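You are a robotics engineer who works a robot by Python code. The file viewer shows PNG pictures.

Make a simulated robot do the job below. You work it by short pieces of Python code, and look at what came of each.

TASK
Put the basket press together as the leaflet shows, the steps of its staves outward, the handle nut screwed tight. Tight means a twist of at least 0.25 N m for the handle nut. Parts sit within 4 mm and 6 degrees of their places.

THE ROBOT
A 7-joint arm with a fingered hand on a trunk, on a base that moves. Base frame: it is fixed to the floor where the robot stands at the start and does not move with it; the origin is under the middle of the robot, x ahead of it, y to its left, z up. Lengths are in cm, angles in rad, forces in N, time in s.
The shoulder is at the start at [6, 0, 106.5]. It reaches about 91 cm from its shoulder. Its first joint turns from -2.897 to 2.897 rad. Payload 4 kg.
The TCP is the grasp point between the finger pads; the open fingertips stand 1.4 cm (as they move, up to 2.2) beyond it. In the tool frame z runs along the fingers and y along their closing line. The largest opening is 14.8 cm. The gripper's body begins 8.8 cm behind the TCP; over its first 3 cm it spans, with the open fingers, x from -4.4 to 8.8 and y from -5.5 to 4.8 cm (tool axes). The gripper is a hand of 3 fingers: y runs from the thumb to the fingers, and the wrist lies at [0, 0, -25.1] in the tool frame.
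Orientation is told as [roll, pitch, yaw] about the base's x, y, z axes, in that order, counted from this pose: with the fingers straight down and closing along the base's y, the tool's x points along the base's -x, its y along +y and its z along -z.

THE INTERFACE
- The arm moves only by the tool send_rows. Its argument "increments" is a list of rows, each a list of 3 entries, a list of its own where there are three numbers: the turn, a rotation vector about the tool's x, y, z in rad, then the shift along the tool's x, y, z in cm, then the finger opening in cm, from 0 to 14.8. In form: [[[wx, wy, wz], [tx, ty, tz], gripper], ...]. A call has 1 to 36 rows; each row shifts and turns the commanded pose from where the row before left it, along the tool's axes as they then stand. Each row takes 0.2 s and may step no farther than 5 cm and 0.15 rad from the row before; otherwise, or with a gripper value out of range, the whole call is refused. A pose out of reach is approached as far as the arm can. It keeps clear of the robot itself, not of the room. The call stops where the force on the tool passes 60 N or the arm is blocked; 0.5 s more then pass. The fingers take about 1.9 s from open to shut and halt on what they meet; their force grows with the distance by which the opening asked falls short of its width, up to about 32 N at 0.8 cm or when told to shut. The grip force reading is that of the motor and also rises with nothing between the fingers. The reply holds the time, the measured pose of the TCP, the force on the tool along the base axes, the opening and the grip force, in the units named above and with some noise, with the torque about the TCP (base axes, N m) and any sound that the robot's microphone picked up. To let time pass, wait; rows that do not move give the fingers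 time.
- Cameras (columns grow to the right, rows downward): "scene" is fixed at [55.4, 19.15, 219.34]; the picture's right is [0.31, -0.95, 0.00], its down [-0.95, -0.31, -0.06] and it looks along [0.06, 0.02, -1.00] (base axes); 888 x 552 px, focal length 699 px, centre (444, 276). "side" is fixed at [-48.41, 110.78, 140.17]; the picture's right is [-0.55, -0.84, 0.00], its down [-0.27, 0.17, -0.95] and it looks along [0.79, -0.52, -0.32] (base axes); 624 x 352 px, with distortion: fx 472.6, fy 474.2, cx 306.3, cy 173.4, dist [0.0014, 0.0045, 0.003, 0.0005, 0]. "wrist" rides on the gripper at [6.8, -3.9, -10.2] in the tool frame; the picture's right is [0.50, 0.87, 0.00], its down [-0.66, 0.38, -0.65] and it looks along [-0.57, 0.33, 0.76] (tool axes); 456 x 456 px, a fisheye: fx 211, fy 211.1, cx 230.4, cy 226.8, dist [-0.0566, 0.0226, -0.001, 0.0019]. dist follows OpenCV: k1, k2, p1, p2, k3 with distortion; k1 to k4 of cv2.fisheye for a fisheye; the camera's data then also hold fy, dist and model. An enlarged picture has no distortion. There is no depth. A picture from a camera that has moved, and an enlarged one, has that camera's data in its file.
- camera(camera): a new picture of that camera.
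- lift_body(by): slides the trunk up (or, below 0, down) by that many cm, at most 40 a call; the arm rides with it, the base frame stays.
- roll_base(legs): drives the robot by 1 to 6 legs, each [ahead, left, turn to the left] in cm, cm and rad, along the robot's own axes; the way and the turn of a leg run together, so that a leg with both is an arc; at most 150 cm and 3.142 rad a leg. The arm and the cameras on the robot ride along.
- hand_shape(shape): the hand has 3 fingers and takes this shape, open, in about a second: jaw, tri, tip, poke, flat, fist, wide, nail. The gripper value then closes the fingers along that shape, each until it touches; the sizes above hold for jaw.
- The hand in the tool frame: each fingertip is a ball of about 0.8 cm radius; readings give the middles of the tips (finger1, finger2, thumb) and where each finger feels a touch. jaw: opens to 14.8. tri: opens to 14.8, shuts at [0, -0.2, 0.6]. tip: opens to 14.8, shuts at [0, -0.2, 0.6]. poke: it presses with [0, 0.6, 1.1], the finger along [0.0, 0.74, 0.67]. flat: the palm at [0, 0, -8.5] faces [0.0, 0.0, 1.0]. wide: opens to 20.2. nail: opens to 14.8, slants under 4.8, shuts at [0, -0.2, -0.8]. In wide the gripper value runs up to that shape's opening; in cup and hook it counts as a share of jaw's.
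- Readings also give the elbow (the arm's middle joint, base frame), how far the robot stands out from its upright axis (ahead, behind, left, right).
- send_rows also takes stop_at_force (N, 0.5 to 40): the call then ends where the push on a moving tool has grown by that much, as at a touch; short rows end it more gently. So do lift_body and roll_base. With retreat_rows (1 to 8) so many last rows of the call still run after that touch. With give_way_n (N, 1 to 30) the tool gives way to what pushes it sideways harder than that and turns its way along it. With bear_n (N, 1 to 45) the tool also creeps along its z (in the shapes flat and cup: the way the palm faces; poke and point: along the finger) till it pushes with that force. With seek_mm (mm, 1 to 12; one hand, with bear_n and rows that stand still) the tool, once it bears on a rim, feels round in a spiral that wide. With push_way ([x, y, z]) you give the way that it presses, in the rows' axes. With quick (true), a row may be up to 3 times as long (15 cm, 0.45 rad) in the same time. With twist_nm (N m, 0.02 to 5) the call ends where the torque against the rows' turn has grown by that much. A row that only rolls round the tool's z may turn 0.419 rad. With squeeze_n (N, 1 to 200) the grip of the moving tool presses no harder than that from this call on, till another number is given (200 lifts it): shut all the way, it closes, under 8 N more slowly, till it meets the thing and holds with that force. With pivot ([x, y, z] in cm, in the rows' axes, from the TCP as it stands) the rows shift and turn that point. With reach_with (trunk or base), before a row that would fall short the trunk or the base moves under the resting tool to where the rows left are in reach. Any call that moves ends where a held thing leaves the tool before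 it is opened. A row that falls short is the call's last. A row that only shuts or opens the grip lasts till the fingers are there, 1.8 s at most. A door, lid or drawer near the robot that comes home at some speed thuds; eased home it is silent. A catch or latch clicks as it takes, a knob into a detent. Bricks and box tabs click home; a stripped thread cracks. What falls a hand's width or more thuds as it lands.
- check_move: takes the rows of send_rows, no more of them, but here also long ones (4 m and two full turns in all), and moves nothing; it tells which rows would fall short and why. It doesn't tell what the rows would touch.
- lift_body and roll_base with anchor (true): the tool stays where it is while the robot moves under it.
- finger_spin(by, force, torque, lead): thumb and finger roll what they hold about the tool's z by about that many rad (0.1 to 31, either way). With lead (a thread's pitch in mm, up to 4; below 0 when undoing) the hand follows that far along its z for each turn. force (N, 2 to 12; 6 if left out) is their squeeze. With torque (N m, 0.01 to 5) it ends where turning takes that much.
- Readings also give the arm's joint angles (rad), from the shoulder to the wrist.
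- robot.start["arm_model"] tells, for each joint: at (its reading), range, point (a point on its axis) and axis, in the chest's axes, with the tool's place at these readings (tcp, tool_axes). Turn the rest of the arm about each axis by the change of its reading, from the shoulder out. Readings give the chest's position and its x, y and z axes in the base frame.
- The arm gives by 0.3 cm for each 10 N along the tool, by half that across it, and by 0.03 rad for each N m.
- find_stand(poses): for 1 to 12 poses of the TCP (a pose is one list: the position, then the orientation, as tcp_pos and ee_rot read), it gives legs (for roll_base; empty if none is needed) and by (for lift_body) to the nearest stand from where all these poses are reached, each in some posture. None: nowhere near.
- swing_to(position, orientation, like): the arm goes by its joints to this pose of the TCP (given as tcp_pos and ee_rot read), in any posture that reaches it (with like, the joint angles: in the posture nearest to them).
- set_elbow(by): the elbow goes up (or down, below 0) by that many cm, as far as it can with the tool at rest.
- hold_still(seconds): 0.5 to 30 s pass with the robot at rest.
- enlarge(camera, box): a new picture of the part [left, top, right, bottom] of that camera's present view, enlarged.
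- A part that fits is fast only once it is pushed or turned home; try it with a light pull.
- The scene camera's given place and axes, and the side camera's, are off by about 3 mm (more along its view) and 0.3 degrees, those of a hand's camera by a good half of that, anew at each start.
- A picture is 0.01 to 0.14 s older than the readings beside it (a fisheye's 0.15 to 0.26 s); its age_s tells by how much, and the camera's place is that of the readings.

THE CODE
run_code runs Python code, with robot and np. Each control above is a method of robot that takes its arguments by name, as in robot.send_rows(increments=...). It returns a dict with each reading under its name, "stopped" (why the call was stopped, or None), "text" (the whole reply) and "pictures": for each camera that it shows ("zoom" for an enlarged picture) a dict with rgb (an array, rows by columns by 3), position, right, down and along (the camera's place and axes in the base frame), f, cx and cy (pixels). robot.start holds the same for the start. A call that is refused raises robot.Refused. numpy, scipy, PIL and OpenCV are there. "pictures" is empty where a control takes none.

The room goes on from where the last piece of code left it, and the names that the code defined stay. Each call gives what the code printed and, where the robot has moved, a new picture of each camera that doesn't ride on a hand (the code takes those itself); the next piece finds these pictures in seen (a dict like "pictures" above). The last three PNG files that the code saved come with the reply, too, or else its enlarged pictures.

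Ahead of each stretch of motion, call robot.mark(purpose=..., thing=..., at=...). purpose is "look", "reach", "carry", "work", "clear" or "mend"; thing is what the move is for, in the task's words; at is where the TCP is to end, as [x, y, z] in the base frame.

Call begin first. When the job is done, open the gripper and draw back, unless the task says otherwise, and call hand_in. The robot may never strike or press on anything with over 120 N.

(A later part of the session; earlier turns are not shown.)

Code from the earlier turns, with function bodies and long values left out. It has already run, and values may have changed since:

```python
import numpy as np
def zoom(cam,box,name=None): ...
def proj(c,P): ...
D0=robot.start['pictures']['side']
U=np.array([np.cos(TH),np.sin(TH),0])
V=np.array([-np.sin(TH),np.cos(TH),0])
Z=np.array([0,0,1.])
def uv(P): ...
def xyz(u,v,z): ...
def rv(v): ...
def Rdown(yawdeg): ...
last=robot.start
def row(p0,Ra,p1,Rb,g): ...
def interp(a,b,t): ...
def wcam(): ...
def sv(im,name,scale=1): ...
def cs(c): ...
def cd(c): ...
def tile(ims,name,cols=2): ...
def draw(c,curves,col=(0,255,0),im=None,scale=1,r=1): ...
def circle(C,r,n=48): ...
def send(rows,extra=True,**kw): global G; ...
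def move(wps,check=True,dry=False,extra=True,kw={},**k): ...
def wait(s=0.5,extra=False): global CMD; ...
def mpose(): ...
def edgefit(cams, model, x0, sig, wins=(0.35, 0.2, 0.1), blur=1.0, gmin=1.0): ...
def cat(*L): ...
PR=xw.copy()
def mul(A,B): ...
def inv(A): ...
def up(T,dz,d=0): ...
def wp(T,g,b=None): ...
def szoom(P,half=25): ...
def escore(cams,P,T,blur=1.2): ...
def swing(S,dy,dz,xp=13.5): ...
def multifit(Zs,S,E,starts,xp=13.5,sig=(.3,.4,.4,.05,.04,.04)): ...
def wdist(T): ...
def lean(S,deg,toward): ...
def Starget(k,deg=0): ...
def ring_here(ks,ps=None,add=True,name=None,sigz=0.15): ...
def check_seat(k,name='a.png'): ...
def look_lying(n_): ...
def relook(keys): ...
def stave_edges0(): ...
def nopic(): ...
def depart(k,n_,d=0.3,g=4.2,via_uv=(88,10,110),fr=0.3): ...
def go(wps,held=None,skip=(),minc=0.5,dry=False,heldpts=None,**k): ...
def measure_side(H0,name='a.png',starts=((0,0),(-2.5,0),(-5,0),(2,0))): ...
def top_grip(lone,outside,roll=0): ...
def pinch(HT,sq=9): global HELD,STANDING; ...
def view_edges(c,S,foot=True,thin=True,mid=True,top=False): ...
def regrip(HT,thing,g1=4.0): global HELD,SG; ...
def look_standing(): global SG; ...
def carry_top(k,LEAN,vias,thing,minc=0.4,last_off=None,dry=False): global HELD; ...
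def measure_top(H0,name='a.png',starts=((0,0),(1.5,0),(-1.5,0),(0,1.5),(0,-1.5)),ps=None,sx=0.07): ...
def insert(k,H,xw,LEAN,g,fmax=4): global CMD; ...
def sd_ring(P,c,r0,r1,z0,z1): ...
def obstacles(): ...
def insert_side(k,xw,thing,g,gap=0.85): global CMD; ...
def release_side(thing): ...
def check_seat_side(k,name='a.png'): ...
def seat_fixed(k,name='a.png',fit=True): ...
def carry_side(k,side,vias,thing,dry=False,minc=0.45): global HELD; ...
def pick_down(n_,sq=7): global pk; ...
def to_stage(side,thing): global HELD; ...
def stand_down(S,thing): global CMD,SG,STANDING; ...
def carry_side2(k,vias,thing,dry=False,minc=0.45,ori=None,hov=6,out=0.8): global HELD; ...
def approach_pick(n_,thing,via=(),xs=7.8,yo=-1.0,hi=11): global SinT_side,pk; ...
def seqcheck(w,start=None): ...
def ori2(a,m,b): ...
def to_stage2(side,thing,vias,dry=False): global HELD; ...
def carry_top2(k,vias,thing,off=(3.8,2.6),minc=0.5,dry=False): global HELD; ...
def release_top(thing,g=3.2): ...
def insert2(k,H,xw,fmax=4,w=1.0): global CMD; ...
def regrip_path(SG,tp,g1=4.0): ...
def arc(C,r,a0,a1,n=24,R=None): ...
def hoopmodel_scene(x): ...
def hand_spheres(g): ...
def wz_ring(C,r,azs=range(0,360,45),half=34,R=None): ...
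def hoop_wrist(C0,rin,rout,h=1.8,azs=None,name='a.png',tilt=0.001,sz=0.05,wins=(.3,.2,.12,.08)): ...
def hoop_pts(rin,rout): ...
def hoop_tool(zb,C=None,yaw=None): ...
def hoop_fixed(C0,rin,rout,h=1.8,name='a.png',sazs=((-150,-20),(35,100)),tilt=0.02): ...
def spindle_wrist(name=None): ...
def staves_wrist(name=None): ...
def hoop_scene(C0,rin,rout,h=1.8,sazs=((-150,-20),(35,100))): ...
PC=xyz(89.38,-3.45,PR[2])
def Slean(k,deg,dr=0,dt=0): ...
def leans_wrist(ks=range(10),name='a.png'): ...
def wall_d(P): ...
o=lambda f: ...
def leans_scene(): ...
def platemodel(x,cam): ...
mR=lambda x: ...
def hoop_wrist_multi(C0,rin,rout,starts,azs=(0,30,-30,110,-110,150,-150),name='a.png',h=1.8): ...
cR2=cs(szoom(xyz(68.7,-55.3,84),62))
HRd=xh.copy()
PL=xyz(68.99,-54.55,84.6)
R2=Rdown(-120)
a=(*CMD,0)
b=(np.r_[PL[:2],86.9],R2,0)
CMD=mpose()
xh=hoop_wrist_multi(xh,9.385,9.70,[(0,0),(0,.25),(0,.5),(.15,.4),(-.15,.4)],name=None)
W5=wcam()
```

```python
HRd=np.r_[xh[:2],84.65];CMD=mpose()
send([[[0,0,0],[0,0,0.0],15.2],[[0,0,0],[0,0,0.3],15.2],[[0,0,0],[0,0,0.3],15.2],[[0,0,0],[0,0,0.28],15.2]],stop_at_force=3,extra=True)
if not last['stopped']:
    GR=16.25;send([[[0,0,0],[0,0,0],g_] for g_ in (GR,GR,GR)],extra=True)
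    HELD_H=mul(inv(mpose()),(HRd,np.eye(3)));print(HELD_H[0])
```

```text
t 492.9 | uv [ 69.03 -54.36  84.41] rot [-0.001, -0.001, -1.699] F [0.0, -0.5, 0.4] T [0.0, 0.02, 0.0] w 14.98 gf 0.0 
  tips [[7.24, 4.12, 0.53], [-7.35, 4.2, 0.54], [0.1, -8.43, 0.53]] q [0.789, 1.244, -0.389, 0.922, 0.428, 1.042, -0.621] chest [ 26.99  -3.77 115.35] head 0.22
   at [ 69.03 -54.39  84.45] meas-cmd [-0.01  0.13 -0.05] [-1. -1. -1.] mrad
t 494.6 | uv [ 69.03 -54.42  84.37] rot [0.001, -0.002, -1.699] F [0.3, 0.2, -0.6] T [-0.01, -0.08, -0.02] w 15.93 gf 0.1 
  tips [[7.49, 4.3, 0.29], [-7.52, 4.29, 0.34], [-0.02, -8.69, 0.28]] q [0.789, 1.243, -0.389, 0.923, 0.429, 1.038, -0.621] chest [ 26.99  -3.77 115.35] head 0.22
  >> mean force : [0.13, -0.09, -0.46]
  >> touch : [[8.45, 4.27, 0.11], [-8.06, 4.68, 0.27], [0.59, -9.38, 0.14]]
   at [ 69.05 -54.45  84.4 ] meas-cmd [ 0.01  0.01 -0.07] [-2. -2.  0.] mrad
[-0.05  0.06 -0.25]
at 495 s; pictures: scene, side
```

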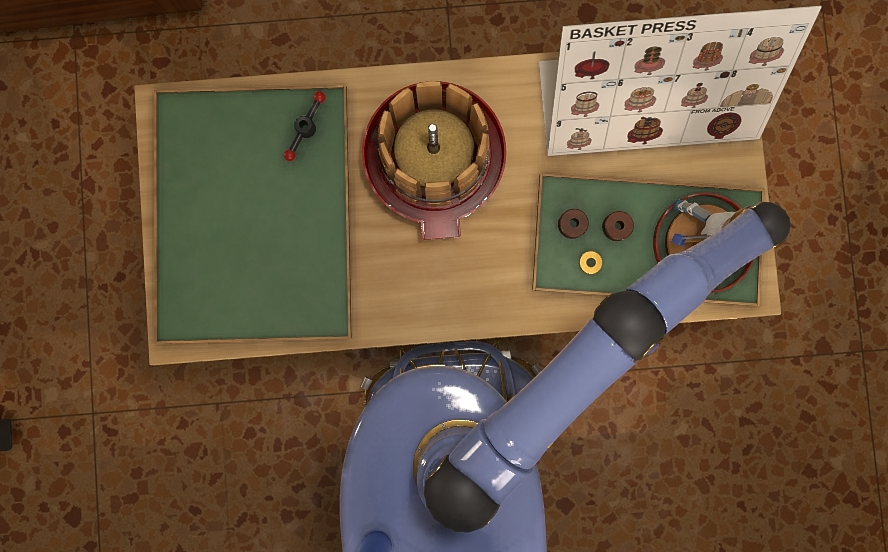

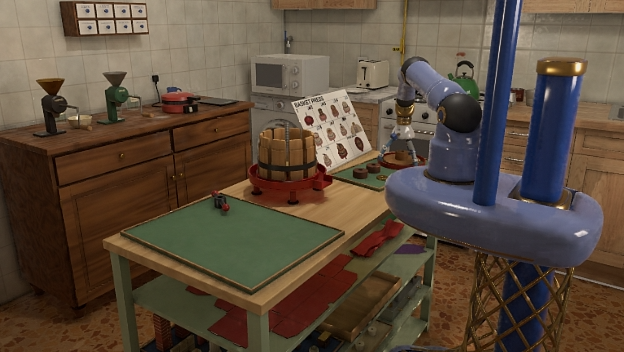

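```python
robot.mark(purpose='carry',thing='red hoop',at=(np.r_[PC[:2],103.8]).tolist())
CMD=mpose();move([wp(up(CMD,3.0),GR)],speed=0.3,extra=True)
wait(0.6,extra=True)
xh=hoop_wrist(mul(mpose(),HELD_H)[0],9.385,9.70,tilt=0.05,sz=0.5,azs=(0,125,-125),name='a.png',wins=(.2,.12,.08));print(mul(inv(mpose()),(xh[:3],np.eye(3)))[0])
q=proj(cd(D0),mpose()[0]+3*Z)[0];cQ=cd(zoom('side',[q[0]-40,q[1]-22,q[0]+40,q[1]+22]));sv(cQ['rgb'],'c.png',2)
```

```text
t 496.1 | uv [ 68.91 -54.5   87.41] rot [-0.001, -0.001, -1.699] F [-1.0, 0.8, -1.7] T [-0.02, -0.01, 0.01] w 16.07 gf 0.0 
  tips [[7.46, 4.48, 0.25], [-7.5, 4.48, 0.16], [0.03, -8.49, 0.27]] q [0.785, 1.189, -0.394, 0.937, 0.415, 1.08, -0.62] chest [ 27.    -3.79 115.35] head 0.22
  >> touch : [[8.35, 4.5, 0.13], [-8.08, 4.87, 0.18], [0.57, -9.22, 0.24]]
   at [ 68.9  -54.52  87.44] meas-cmd [-0.15 -0.08  0.04] [2. 2. 0.] mrad
t 496.7 | uv [ 68.92 -54.51  87.43] rot [-0.001, -0.001, -1.699] F [0.2, 0.9, -1.1] T [-0.01, 0.01, -0.02] w 15.85 gf 0.1 
  tips [[7.55, 4.45, 0.33], [-7.52, 4.38, 0.38], [0.05, -8.35, 0.24]] q [0.785, 1.189, -0.394, 0.935, 0.415, 1.082, -0.62] chest [ 26.99  -3.78 115.35] head 0.22
  >> mean force : [0.13, 0.05, -1.55]
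  >> touch : [[8.42, 4.45, 0.06], [-8.24, 4.79, 0.31], [0.53, -9.24, 0.18]]
   hoop top centre [ 69.17 -54.58  87.69] tilt deg (about u,v) [ 0.18 -0.58] 0.005 83
[ 0.09  0.25 -0.23]
at 497 s; pictures: scene, side, a.png, c.png
```

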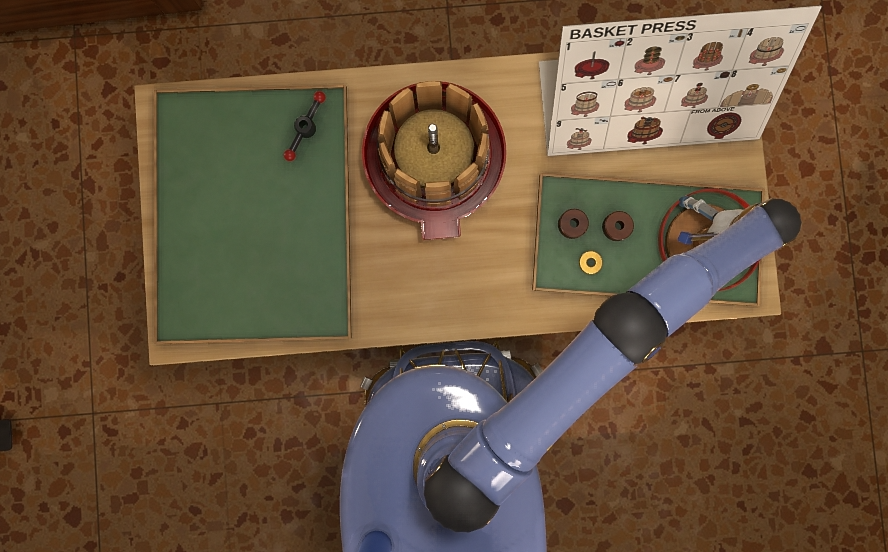

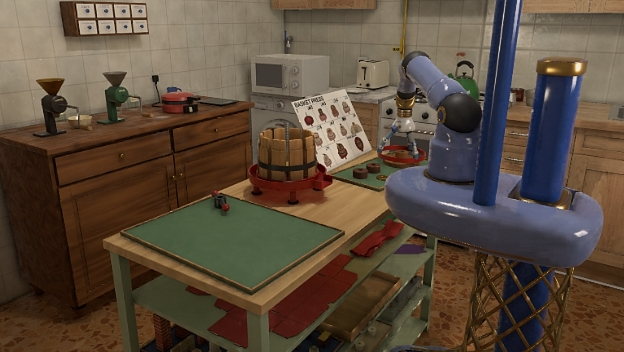

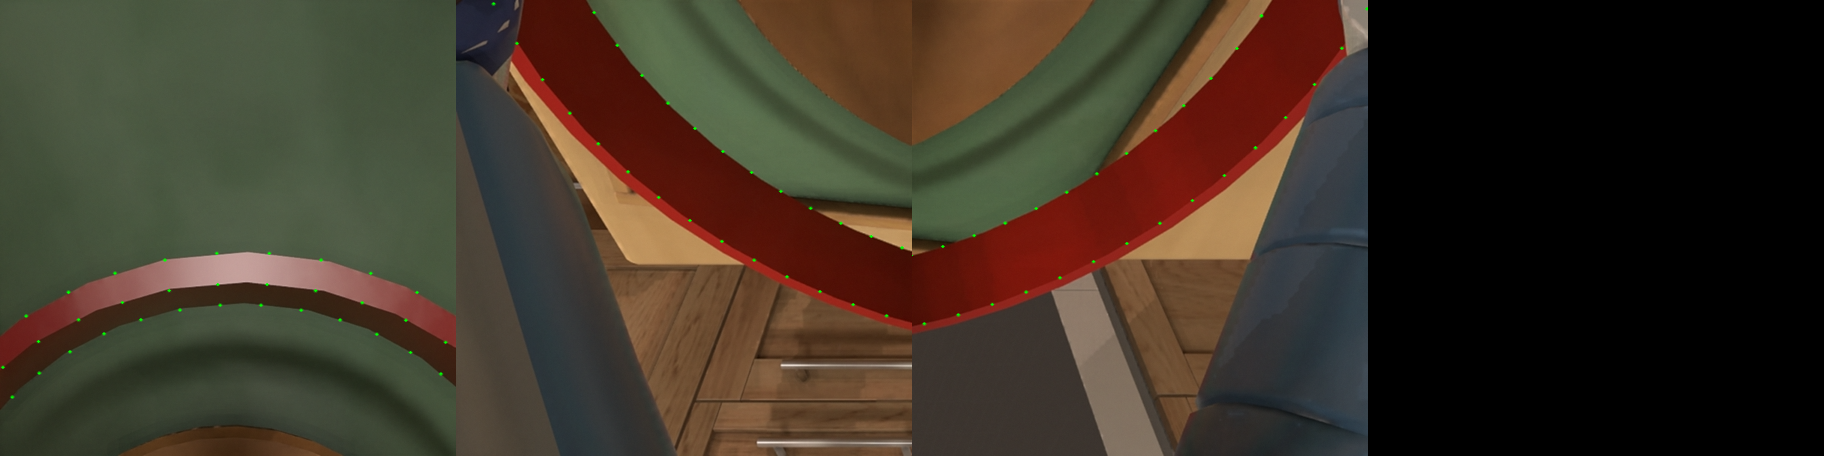

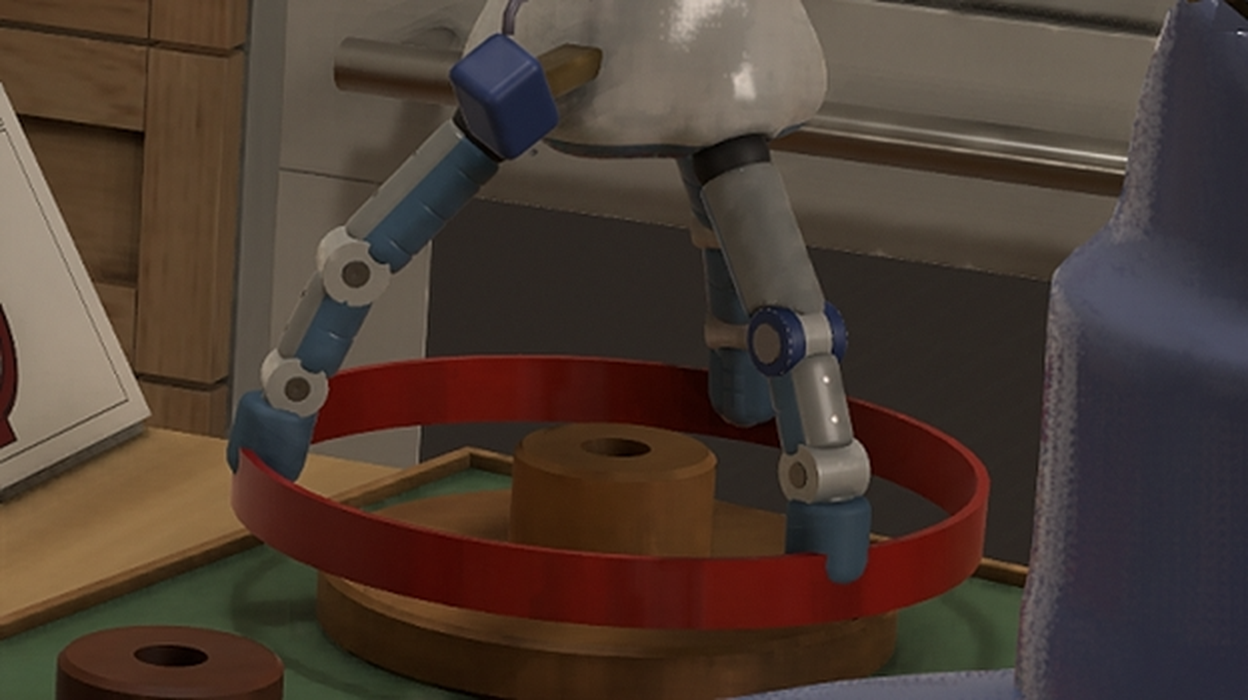

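```python
Rh=rv(np.r_[xh[3:5],0]);HELD_H=mul(inv(mpose()),(xh[:3],Rh))
CMD=mpose();T1=hoop_tool(103.2)
robot.mark(purpose='carry',thing='red hoop',at=hoop_tool(102.1)[0].tolist())
w=[(xyz(69,-54,95),CMD[1],GR),(xyz(77,-30,110),T1[1],GR),(np.r_[T1[0][:2],110.5],T1[1],GR),wp(T1,GR)]
go(w,held=HELD_H,heldpts=hoop_pts(9.385,9.70),speed=0.65,ease=3,extra=True,minc=0.4)
wait(0.5,extra=True)
xh=hoop_wrist(mul(mpose(),HELD_H)[0],9.385,9.70,tilt=0.05,sz=0.5,azs=(0,125,-125),name='b.png',wins=(.2,.12,.08));print(mul(inv(mpose()),(xh[:3],np.eye(3)))[0])
sx=spindle_wrist();x1,x2=hoop_fixed(xh[:3],9.385,9.70)
```

```text
27 rows; near: {'held-stave0': (0.63, 1.0), 'held-stave1': (0.63, 1.0), 'held-stave2': (0.63, 1.0), 'held-stave3': (0.63, 1.0), 'held-stave4': (0.63, 1.0), 'held-stave5': (0.63, 1.0), 'held-stave6': (0.63, 1.0), 'held-stave7': (0.63, 1.0), 'held-stave8': (0.63, 1.0), 'held-stave9': (0.63, 1.0), 'hand-stave9': (1.13, 1.0), 'hand-stave2': (1.44, 1.0), 'hand-stave3': (1.28, 1.0), 'hand-stave6': (1.3, 1.0)}
t 502.9 | uv [ 89.45  -3.16 104.92] rot [-0.005, -0.007, -1.7] F [-0.5, 0.7, -1.0] T [0.01, -0.02, 0.02] w 16.22 gf 0.0 
  tips [[7.54, 4.47, 0.16], [-7.87, 4.34, 0.19], [0.01, -8.22, 0.38]] q [-0.237, 0.759, -0.405, 1.21, 0.286, 1.236, 0.361] chest [ 27.01  -3.76 115.36] head 0.22
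  >> touch : [[8.55, 4.36, -0.06], [-8.31, 4.9, 0.2], [0.39, -9.0, 0.32]]
   at [ 89.39  -3.26 104.87] meas-cmd [0.28 0.15 0.1 ] [-0. -3. -2.] mrad
t 503.4 | uv [ 89.46  -3.17 104.95] rot [-0.003, -0.006, -1.7] F [-0.4, -0.4, -1.6] T [0.04, 0.0, 0.03] w 16.16 gf 0.0 
  tips [[7.72, 4.42, 0.07], [-7.61, 4.57, 0.28], [0.01, -8.22, 0.38]] q [-0.237, 0.759, -0.405, 1.21, 0.286, 1.236, 0.361] chest [ 27.    -3.76 115.36] head 0.22
  >> mean force : [0.12, -0.04, -2.11]
  >> touch : [[8.56, 4.32, -0.05], [-8.2, 5.02, 0.12], [0.32, -9.04, 0.27]]
   hoop top centre [ 89.84  -3.43 105.06] tilt deg (about u,v) [-0.17 -1.06] 0.005 84
[ 0.08  0.46 -0.16]
   spindle top [ 89.47  -3.6  106.4 ] 0.003 36 vs [ 89.41  -3.46 106.4 ]
   side  [ 89.82  -3.45 105.03] [-0.16 -1.02] 0.004 99
   scene [ 89.85  -3.45 105.06] 0.01 110
at 503 s; pictures: scene, side, b.png, a.png
```

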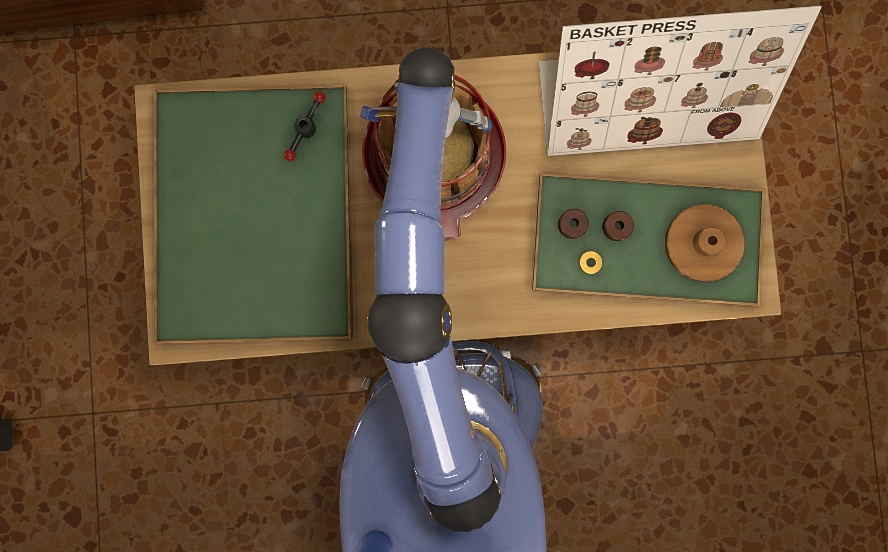

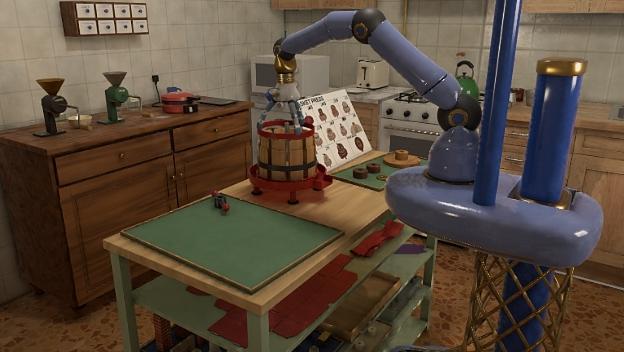

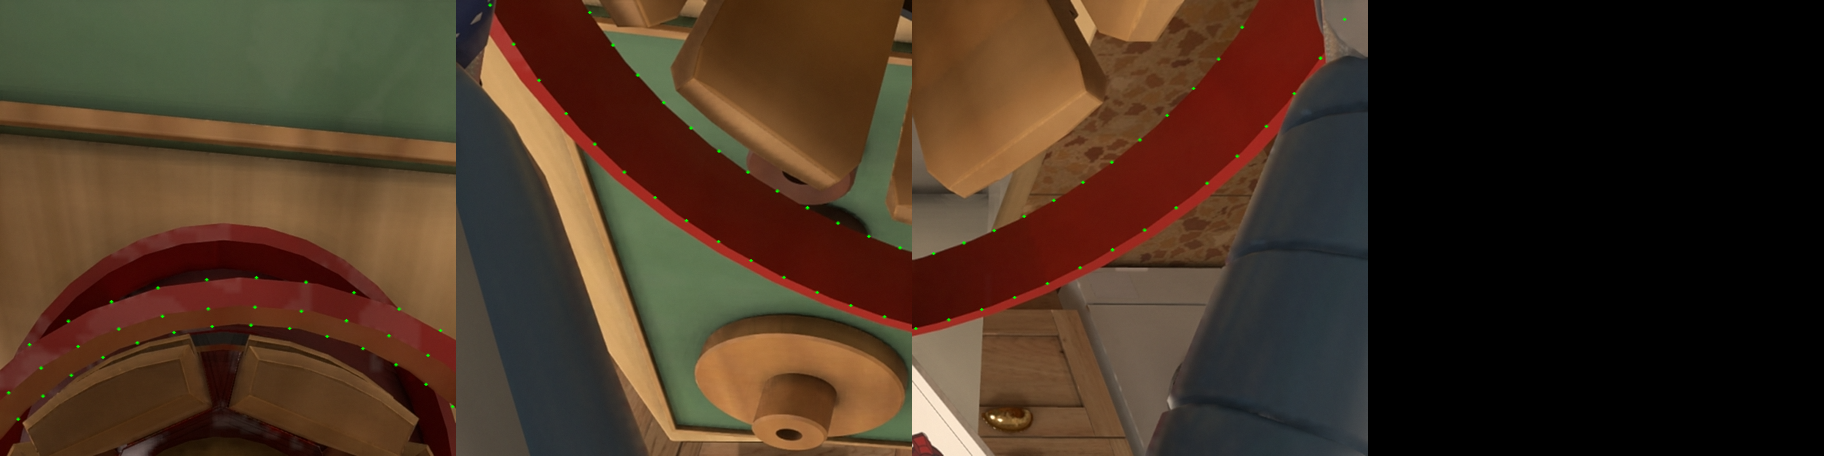

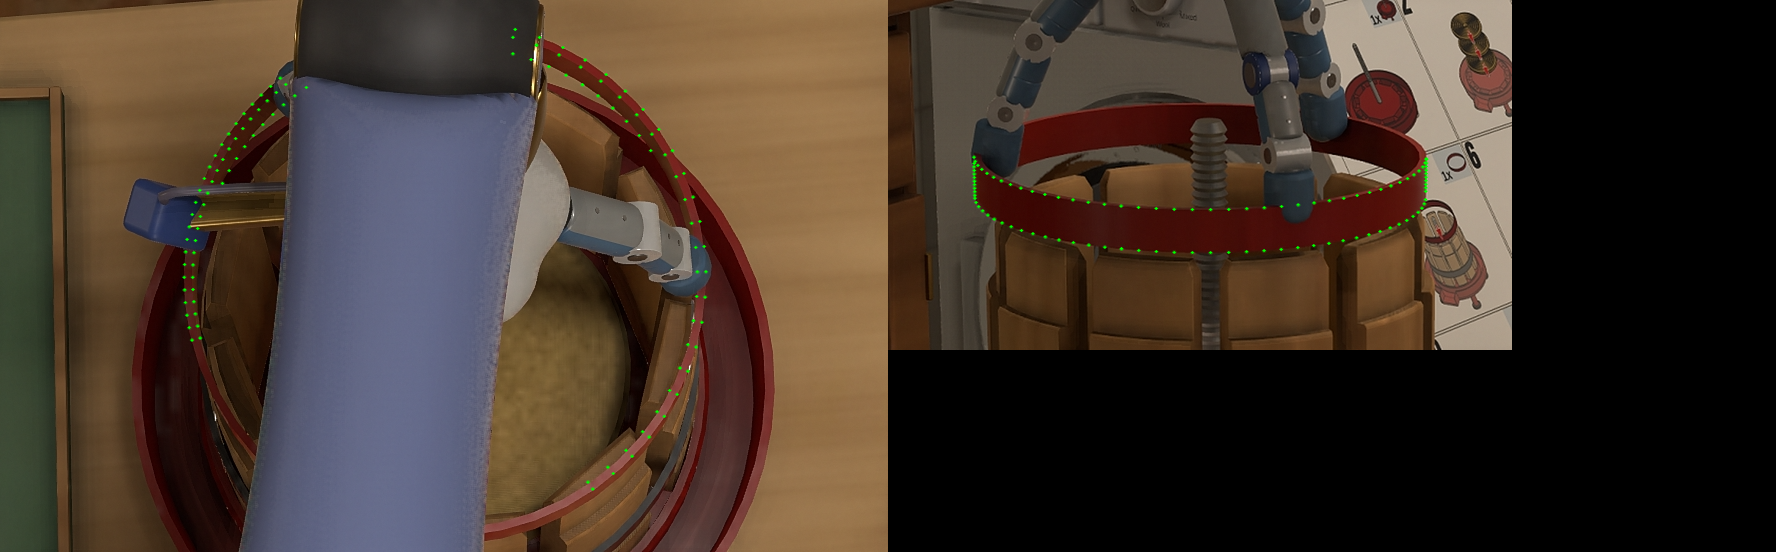

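```python
Rh=rv(np.r_[xh[3:5],0]);HELD_H=mul(inv(mpose()),(xh[:3],Rh));CMD=mpose()
T=hoop_tool(102.55);T0=hoop_tool(102.95)
move([wp(T0,GR),wp(T,GR)],speed=0.2,extra=True)
wait(0.5)
xh=hoop_wrist(mul(mpose(),HELD_H)[0],9.385,9.70,tilt=0.05,sz=0.5,azs=(0,125,-125),name=None,wins=(.2,.12,.08));print(mul(inv(mpose()),(xh[:3],np.eye(3)))[0])
x1,x2=hoop_fixed(xh[:3],9.385,9.70)
```

```text
t 504.5 | uv [ 88.94  -3.38 104.15] rot [-0.022, -0.015, -1.7] F [0.3, 0.4, -1.3] T [-0.02, 0.01, 0.01] w 15.94 gf 0.1 
  tips [[7.57, 4.42, 0.21], [-7.82, 4.42, 0.17], [0.03, -8.22, 0.49]] q [-0.234, 0.764, -0.403, 1.222, 0.286, 1.236, 0.358] chest [ 27.    -3.76 115.36] head 0.22
  >> touch : [[8.54, 4.45, -0.02], [-8.32, 4.94, 0.11], [0.46, -9.02, 0.31]]
   at [ 88.94  -3.36 104.15] meas-cmd [ 0.01 -0.07 -0.04] [-2.  2.  1.] mrad
t 505.0 | uv [ 88.94  -3.38 104.15] rot [-0.022, -0.015, -1.7] F [-0.2, 0.5, -1.0] T [0.02, 0.01, -0.02] w 16.23 gf 0.1 
  >> mean force : [0.22, -0.09, -1.39]
  >> touch : [[8.52, 4.38, -0.05], [-8.25, 4.96, 0.11], [0.46, -9.02, 0.3]]
   hoop top centre [ 89.37  -3.57 104.29] tilt deg (about u,v) [-0.45  0.06] 0.007 83
[ 0.03  0.47 -0.15]
   side  [ 89.33  -3.59 104.33] [-0.3   0.18] 0.003 99
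   scene [ 89.33  -3.56 104.29] 0.007 111
at 505 s; pictures: scene, side, a.png
```

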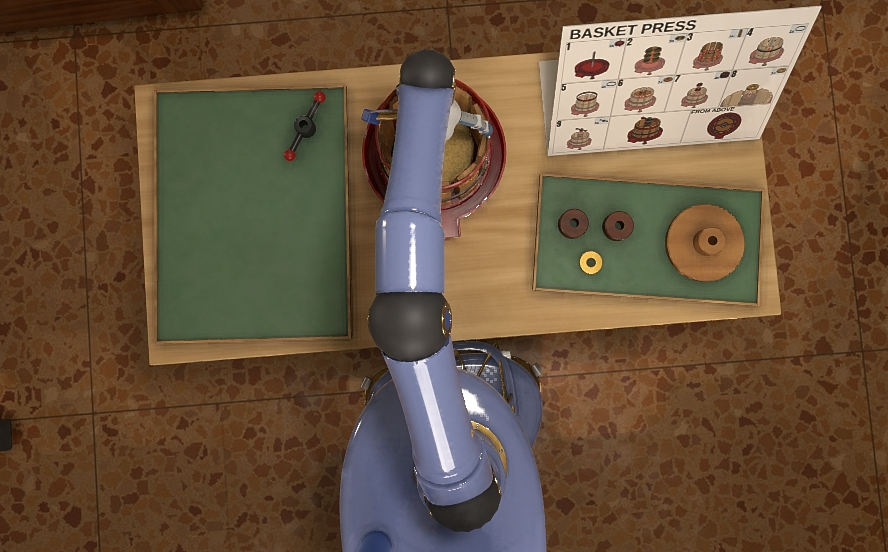

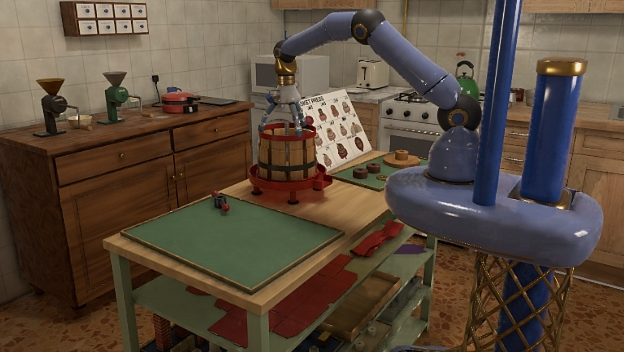

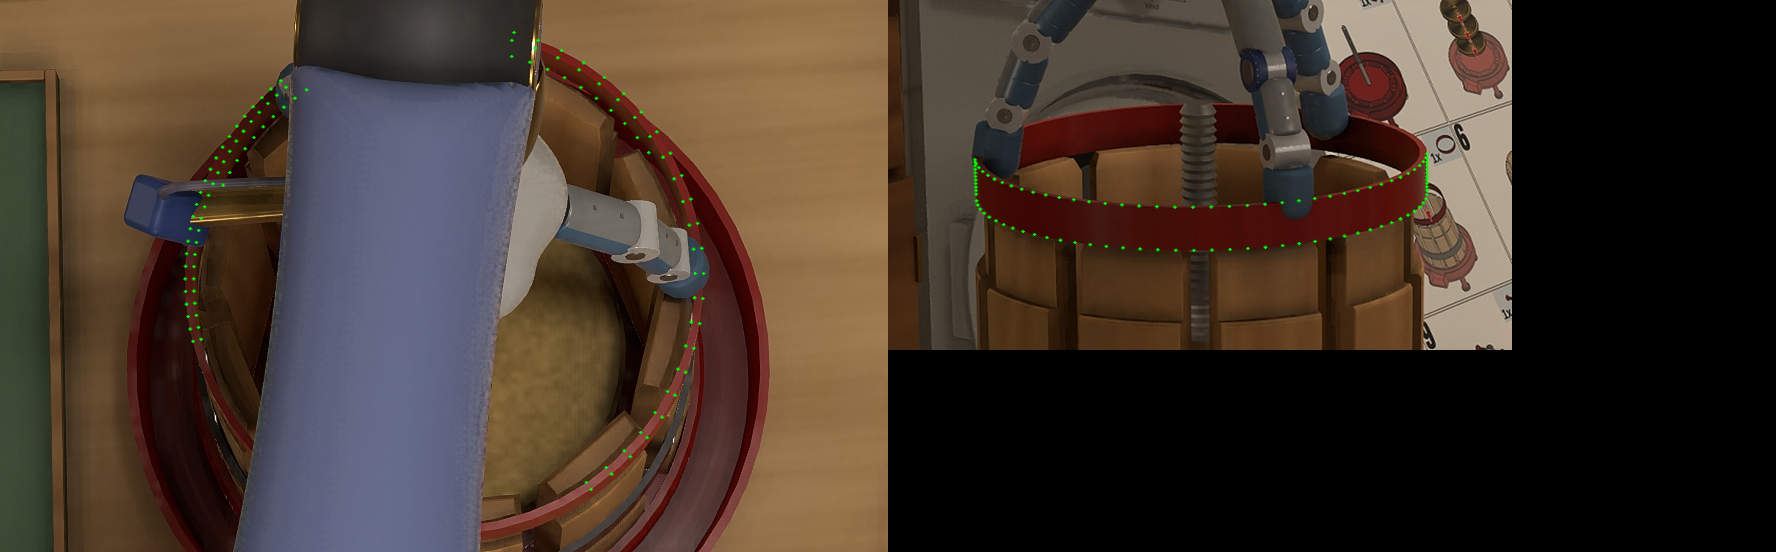

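```python
CMD=mpose()
send([row(*CMD,CMD[0]+0.07*U+0.08*V-0.25*Z,CMD[1],GR)],extra=False)
x1=hoop_scene(x1[:3]+0.07*U+0.08*V-0.25*Z,9.385,9.70);e=np.linalg.norm((x1-PC)[:2]);print('offset',e)
if e<0.22:
    robot.mark(purpose='clear',thing='red hoop',at=(CMD[0]+5*Z).tolist())
    r=send([[[0,0,0],[0,0,-0.1],14.7],[[0,0,0],[0,0,-0.6],14.7]],extra=True)
    wait(0.5)
    q=proj(cd(D0),PR[:3]+Z*7)[0];cQ=cd(zoom('side',[q[0]-60,q[1]-34,q[0]+60,q[1]+34]));sv(cQ['rgb'],'c.png',2)
    cP=cs(szoom(PR[:3]+Z*10,66));sv(cP['rgb'],'b.png',1.5)
    print(leans_wrist())
```

```text
t 505.7 | uv [ 89.12  -3.39 103.86] rot [-0.022, -0.015, -1.7] F [0.1, 0.4, -1.6] T [0.02, 0.0, 0.0] w 15.62 gf 0.1 
  >> touch : [[8.46, 4.37, -0.04], [-8.14, 5.2, 0.92], [0.37, -8.96, 0.33]]
   at [ 89.09  -3.36 103.9 ] meas-cmd [ 0.08 -0.08 -0.  ] [ 0. -0. -0.] mrad
   scene [ 89.45  -3.54 104.04] 0.007 109
offset 0.10888976170557134
t 507.6 | uv [ 89.04  -3.34 103.94] rot [-0.022, -0.015, -1.7] F [0.5, 0.7, 0.6] T [0.05, -0.02, -0.01] w 14.58 gf 6.2 | STOP: stopped in row 2: the held thing left the tool; the commanded pose is now the measured one
  tips [[6.82, 4.01, 0.67], [-6.79, 3.91, 0.73], [0.0, -8.2, 0.65]] q [-0.234, 0.768, -0.401, 1.216, 0.286, 1.237, 0.361] chest [ 26.99  -3.75 115.36] head 0.22
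  >> touch : [[6.92, 3.95, 1.46], None, None]
t 508.2 | uv [ 89.04  -3.36 103.93] rot [-0.02, -0.015, -1.7] F [0.6, 0.0, 0.1] T [-0.02, -0.01, -0.02] w 14.49 gf 0.0 
  >> mean force : [0.38, 0.46, 0.97]
{0: 3.8, 1: 4.3, 2: 4.8, 3: 5.2, 4: 5.1, 5: 5.1, 6: 5.0, 7: -0.5, 8: 0.5, 9: 4.0}
at 508 s; pictures: scene, side, c.png, b.png, a.png
```

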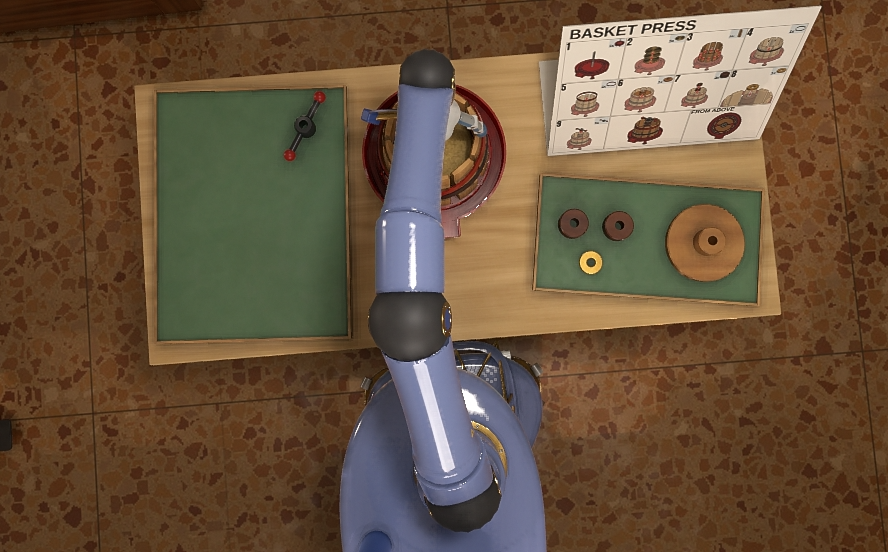

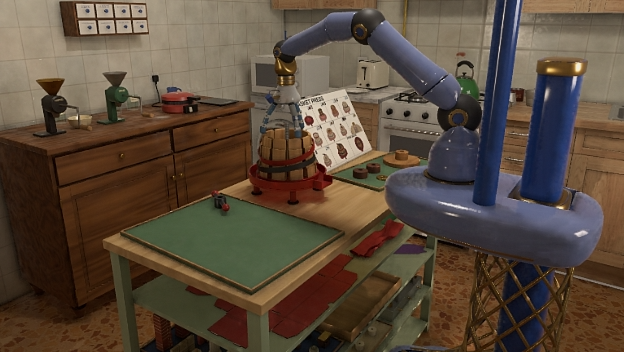

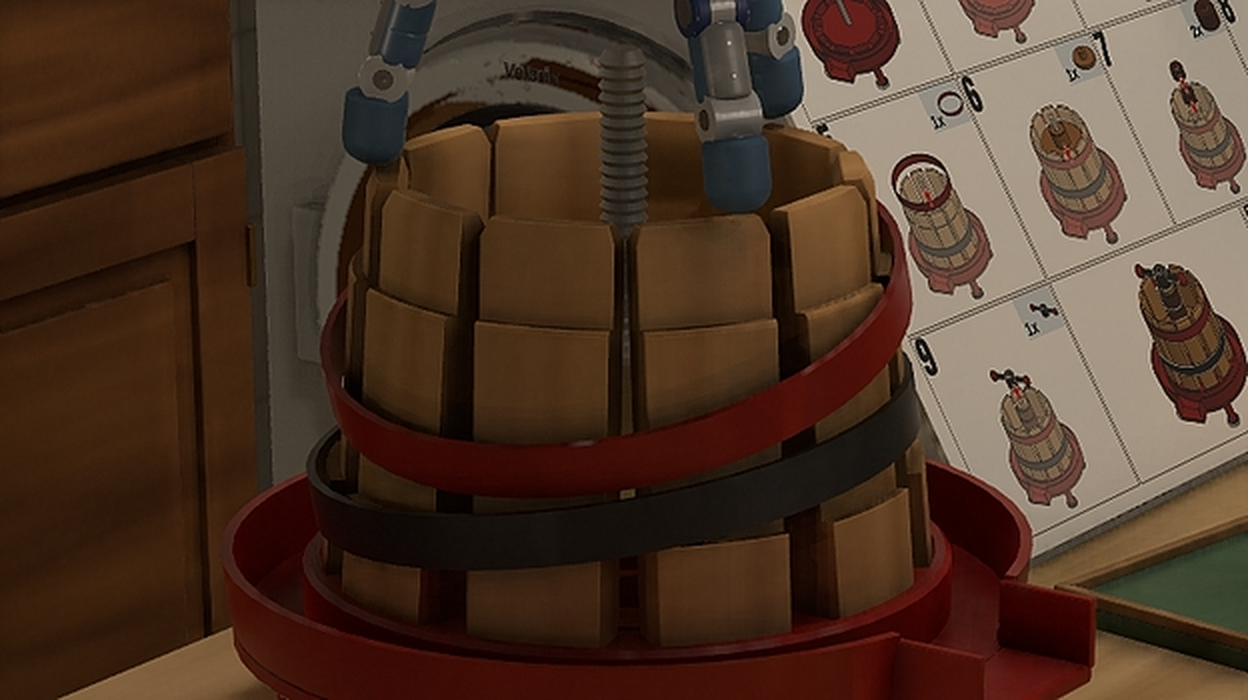

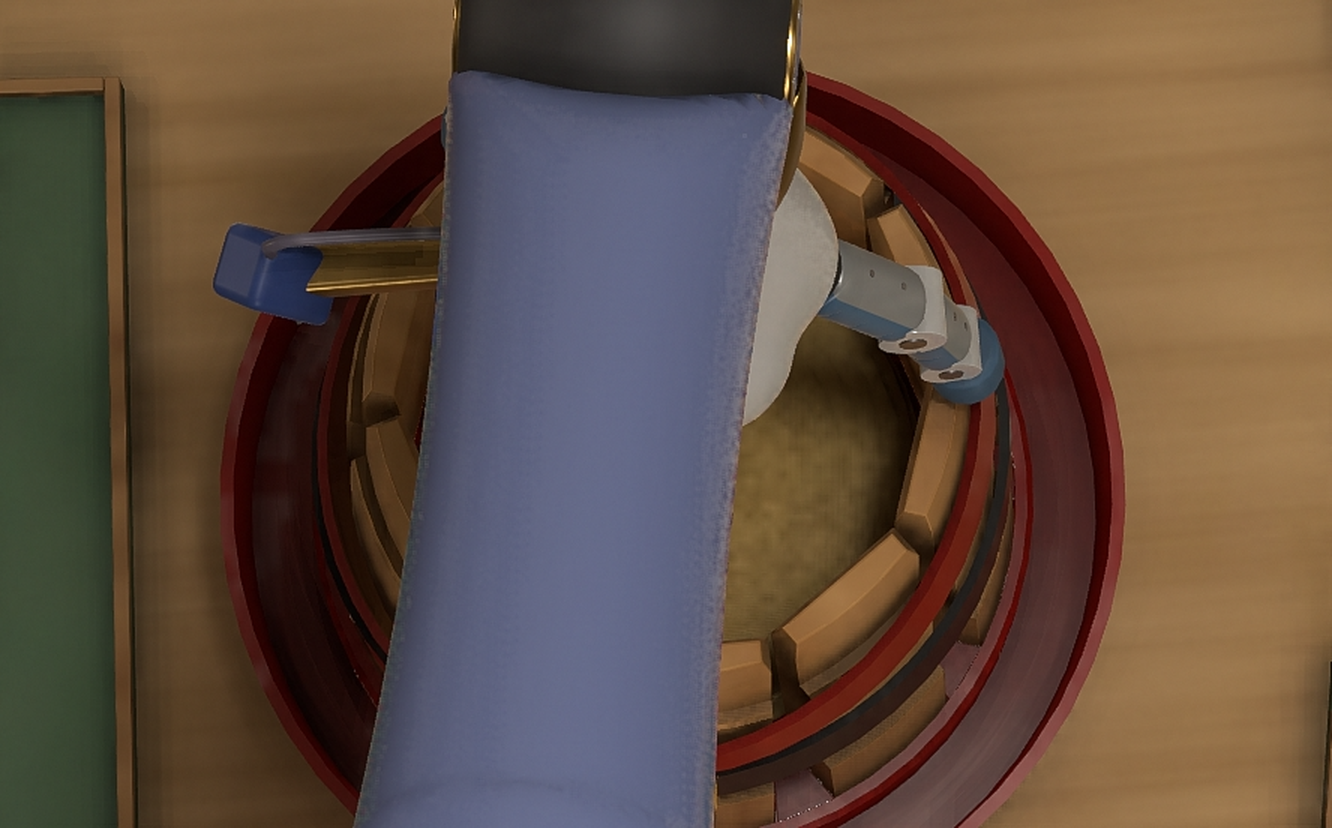

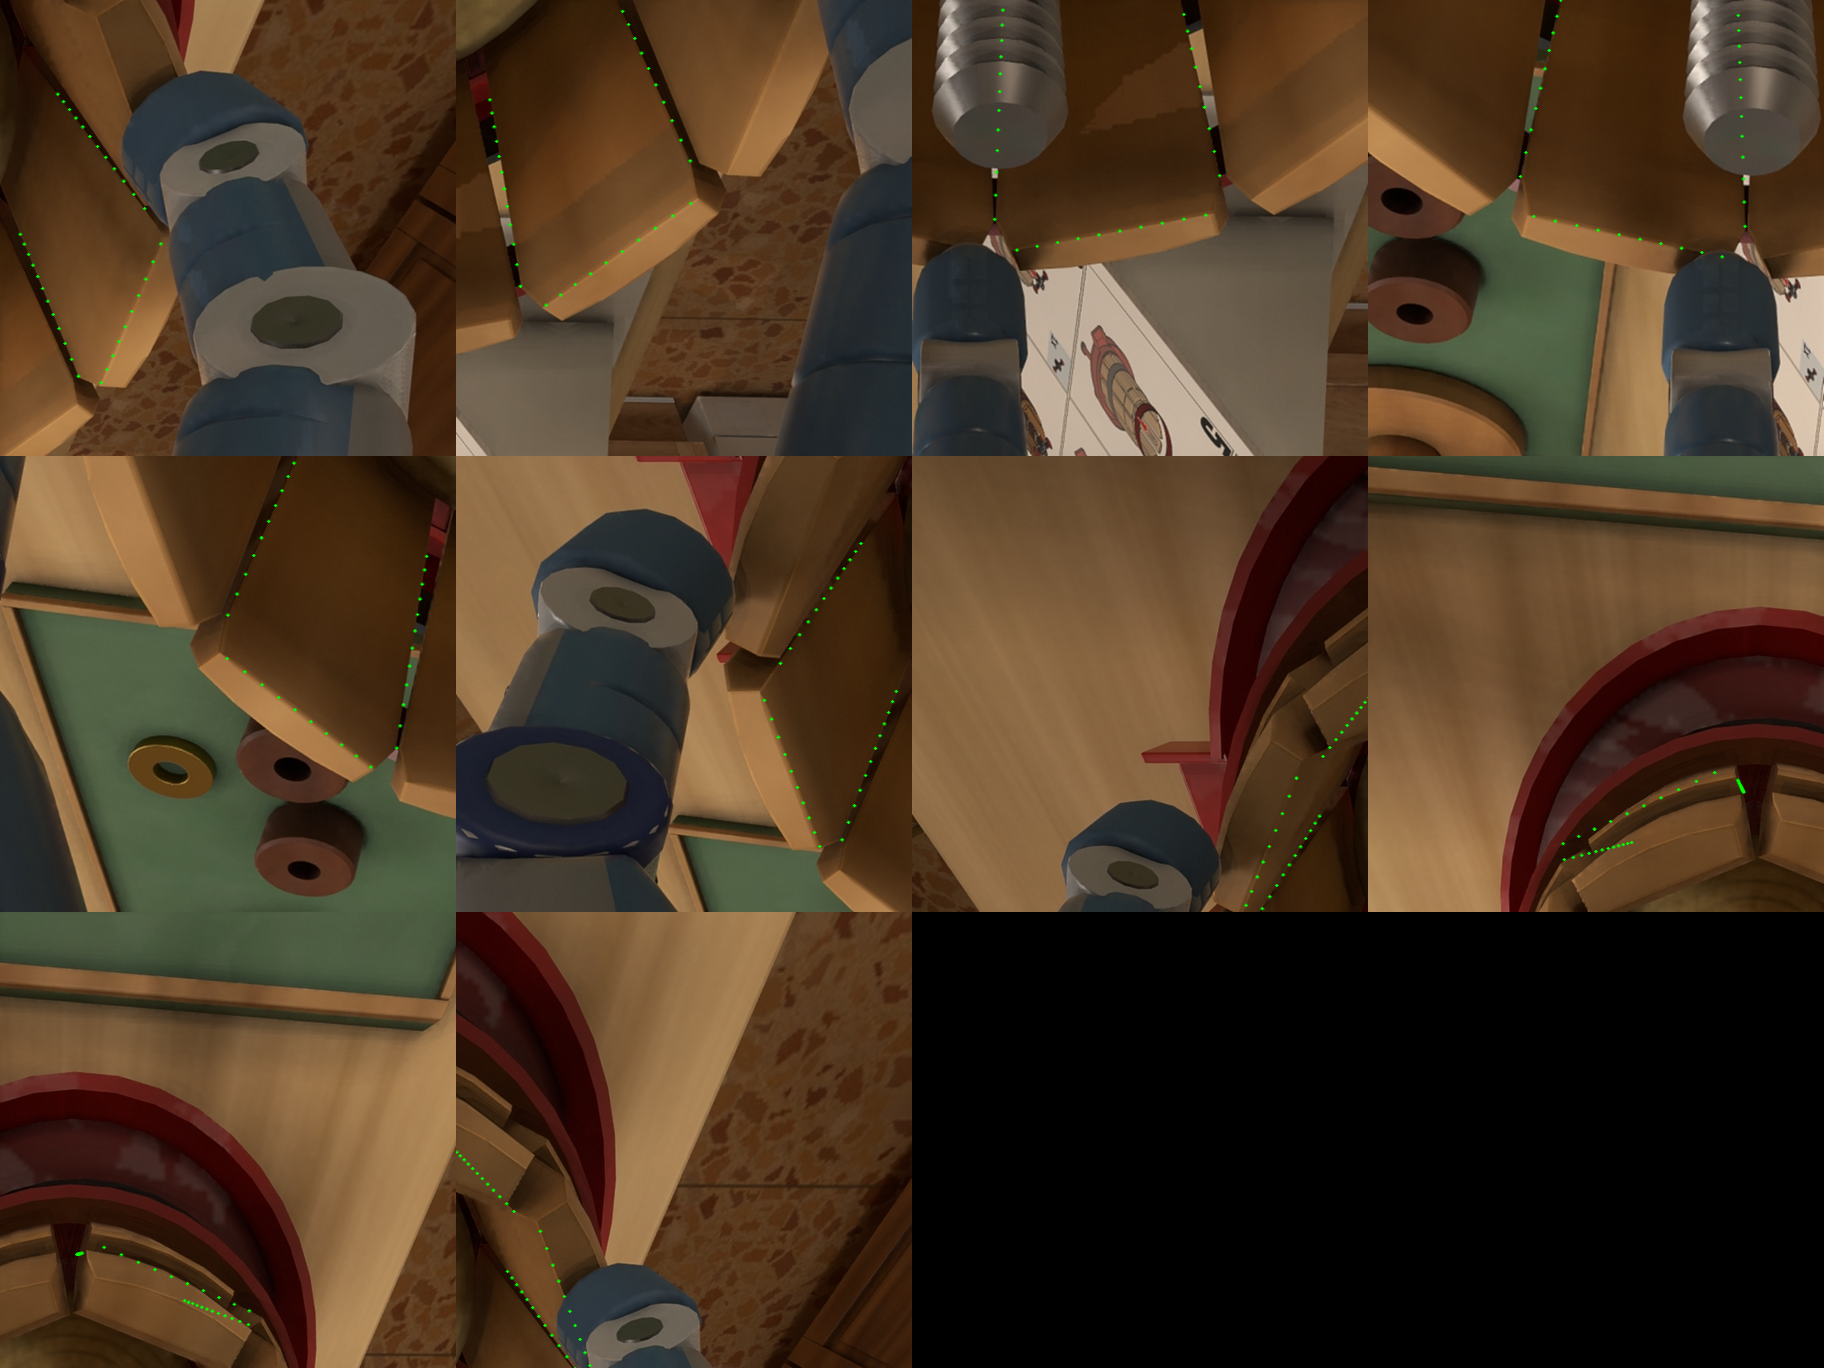

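```python
q=proj(cd(D0),PR[:3]+Z*7)[0];cQ=cd(zoom('side',[q[0]-46,q[1]-26,q[0]+46,q[1]+26]))
cP=cs(szoom(PR[:3]+Z*7,62))
sv(cQ['rgb'],'c.png',2);sv(cP['rgb'],'b.png',1.5)
W5=wcam();sv(W5['rgb'],'a.png',2)
print(last['text'])
d=uv(cQ['position']-PR[:3]);print(np.degrees(np.arctan2(d[1],d[0])))
```

```text
time_s: 508.2
tcp_pos: [83.57, 30.9, 103.93]
ee_rot: [-0.02, -0.015, -1.7]
contact_force: [0.6, 0.0, 0.1]
mean force: [0.38, 0.46, 0.97]
ft_torque: [-0.02, -0.01, -0.02]
gripper_width: 14.49
grip_force: 0.0
shape: wide
fingertips: [[7.24, 4.26, 0.55], [-7.09, 4.09, 0.6], [0.0, -8.2, 0.65]]
joint angles: [-0.234, 0.766, -0.401, 1.218, 0.286, 1.236, 0.361]
elbow: [53.71, 23.02, 137.22]
trunk travel left (down, up): [-58.9, 0.1]
robot x, y, heading: [26.52, 6.64, 0.397]
stands out: [70.4, 34.2, 33.6, 29.5]
chest position: [26.38, 6.84, 115.36]
chest axes: [[0.9228, 0.3854, -0.0001], [-0.3854, 0.9228, -0.0001], [0.0001, 0.0001, 1.0]]
126.4487500528822
at 508 s; pictures: c.png, b.png, a.png
```

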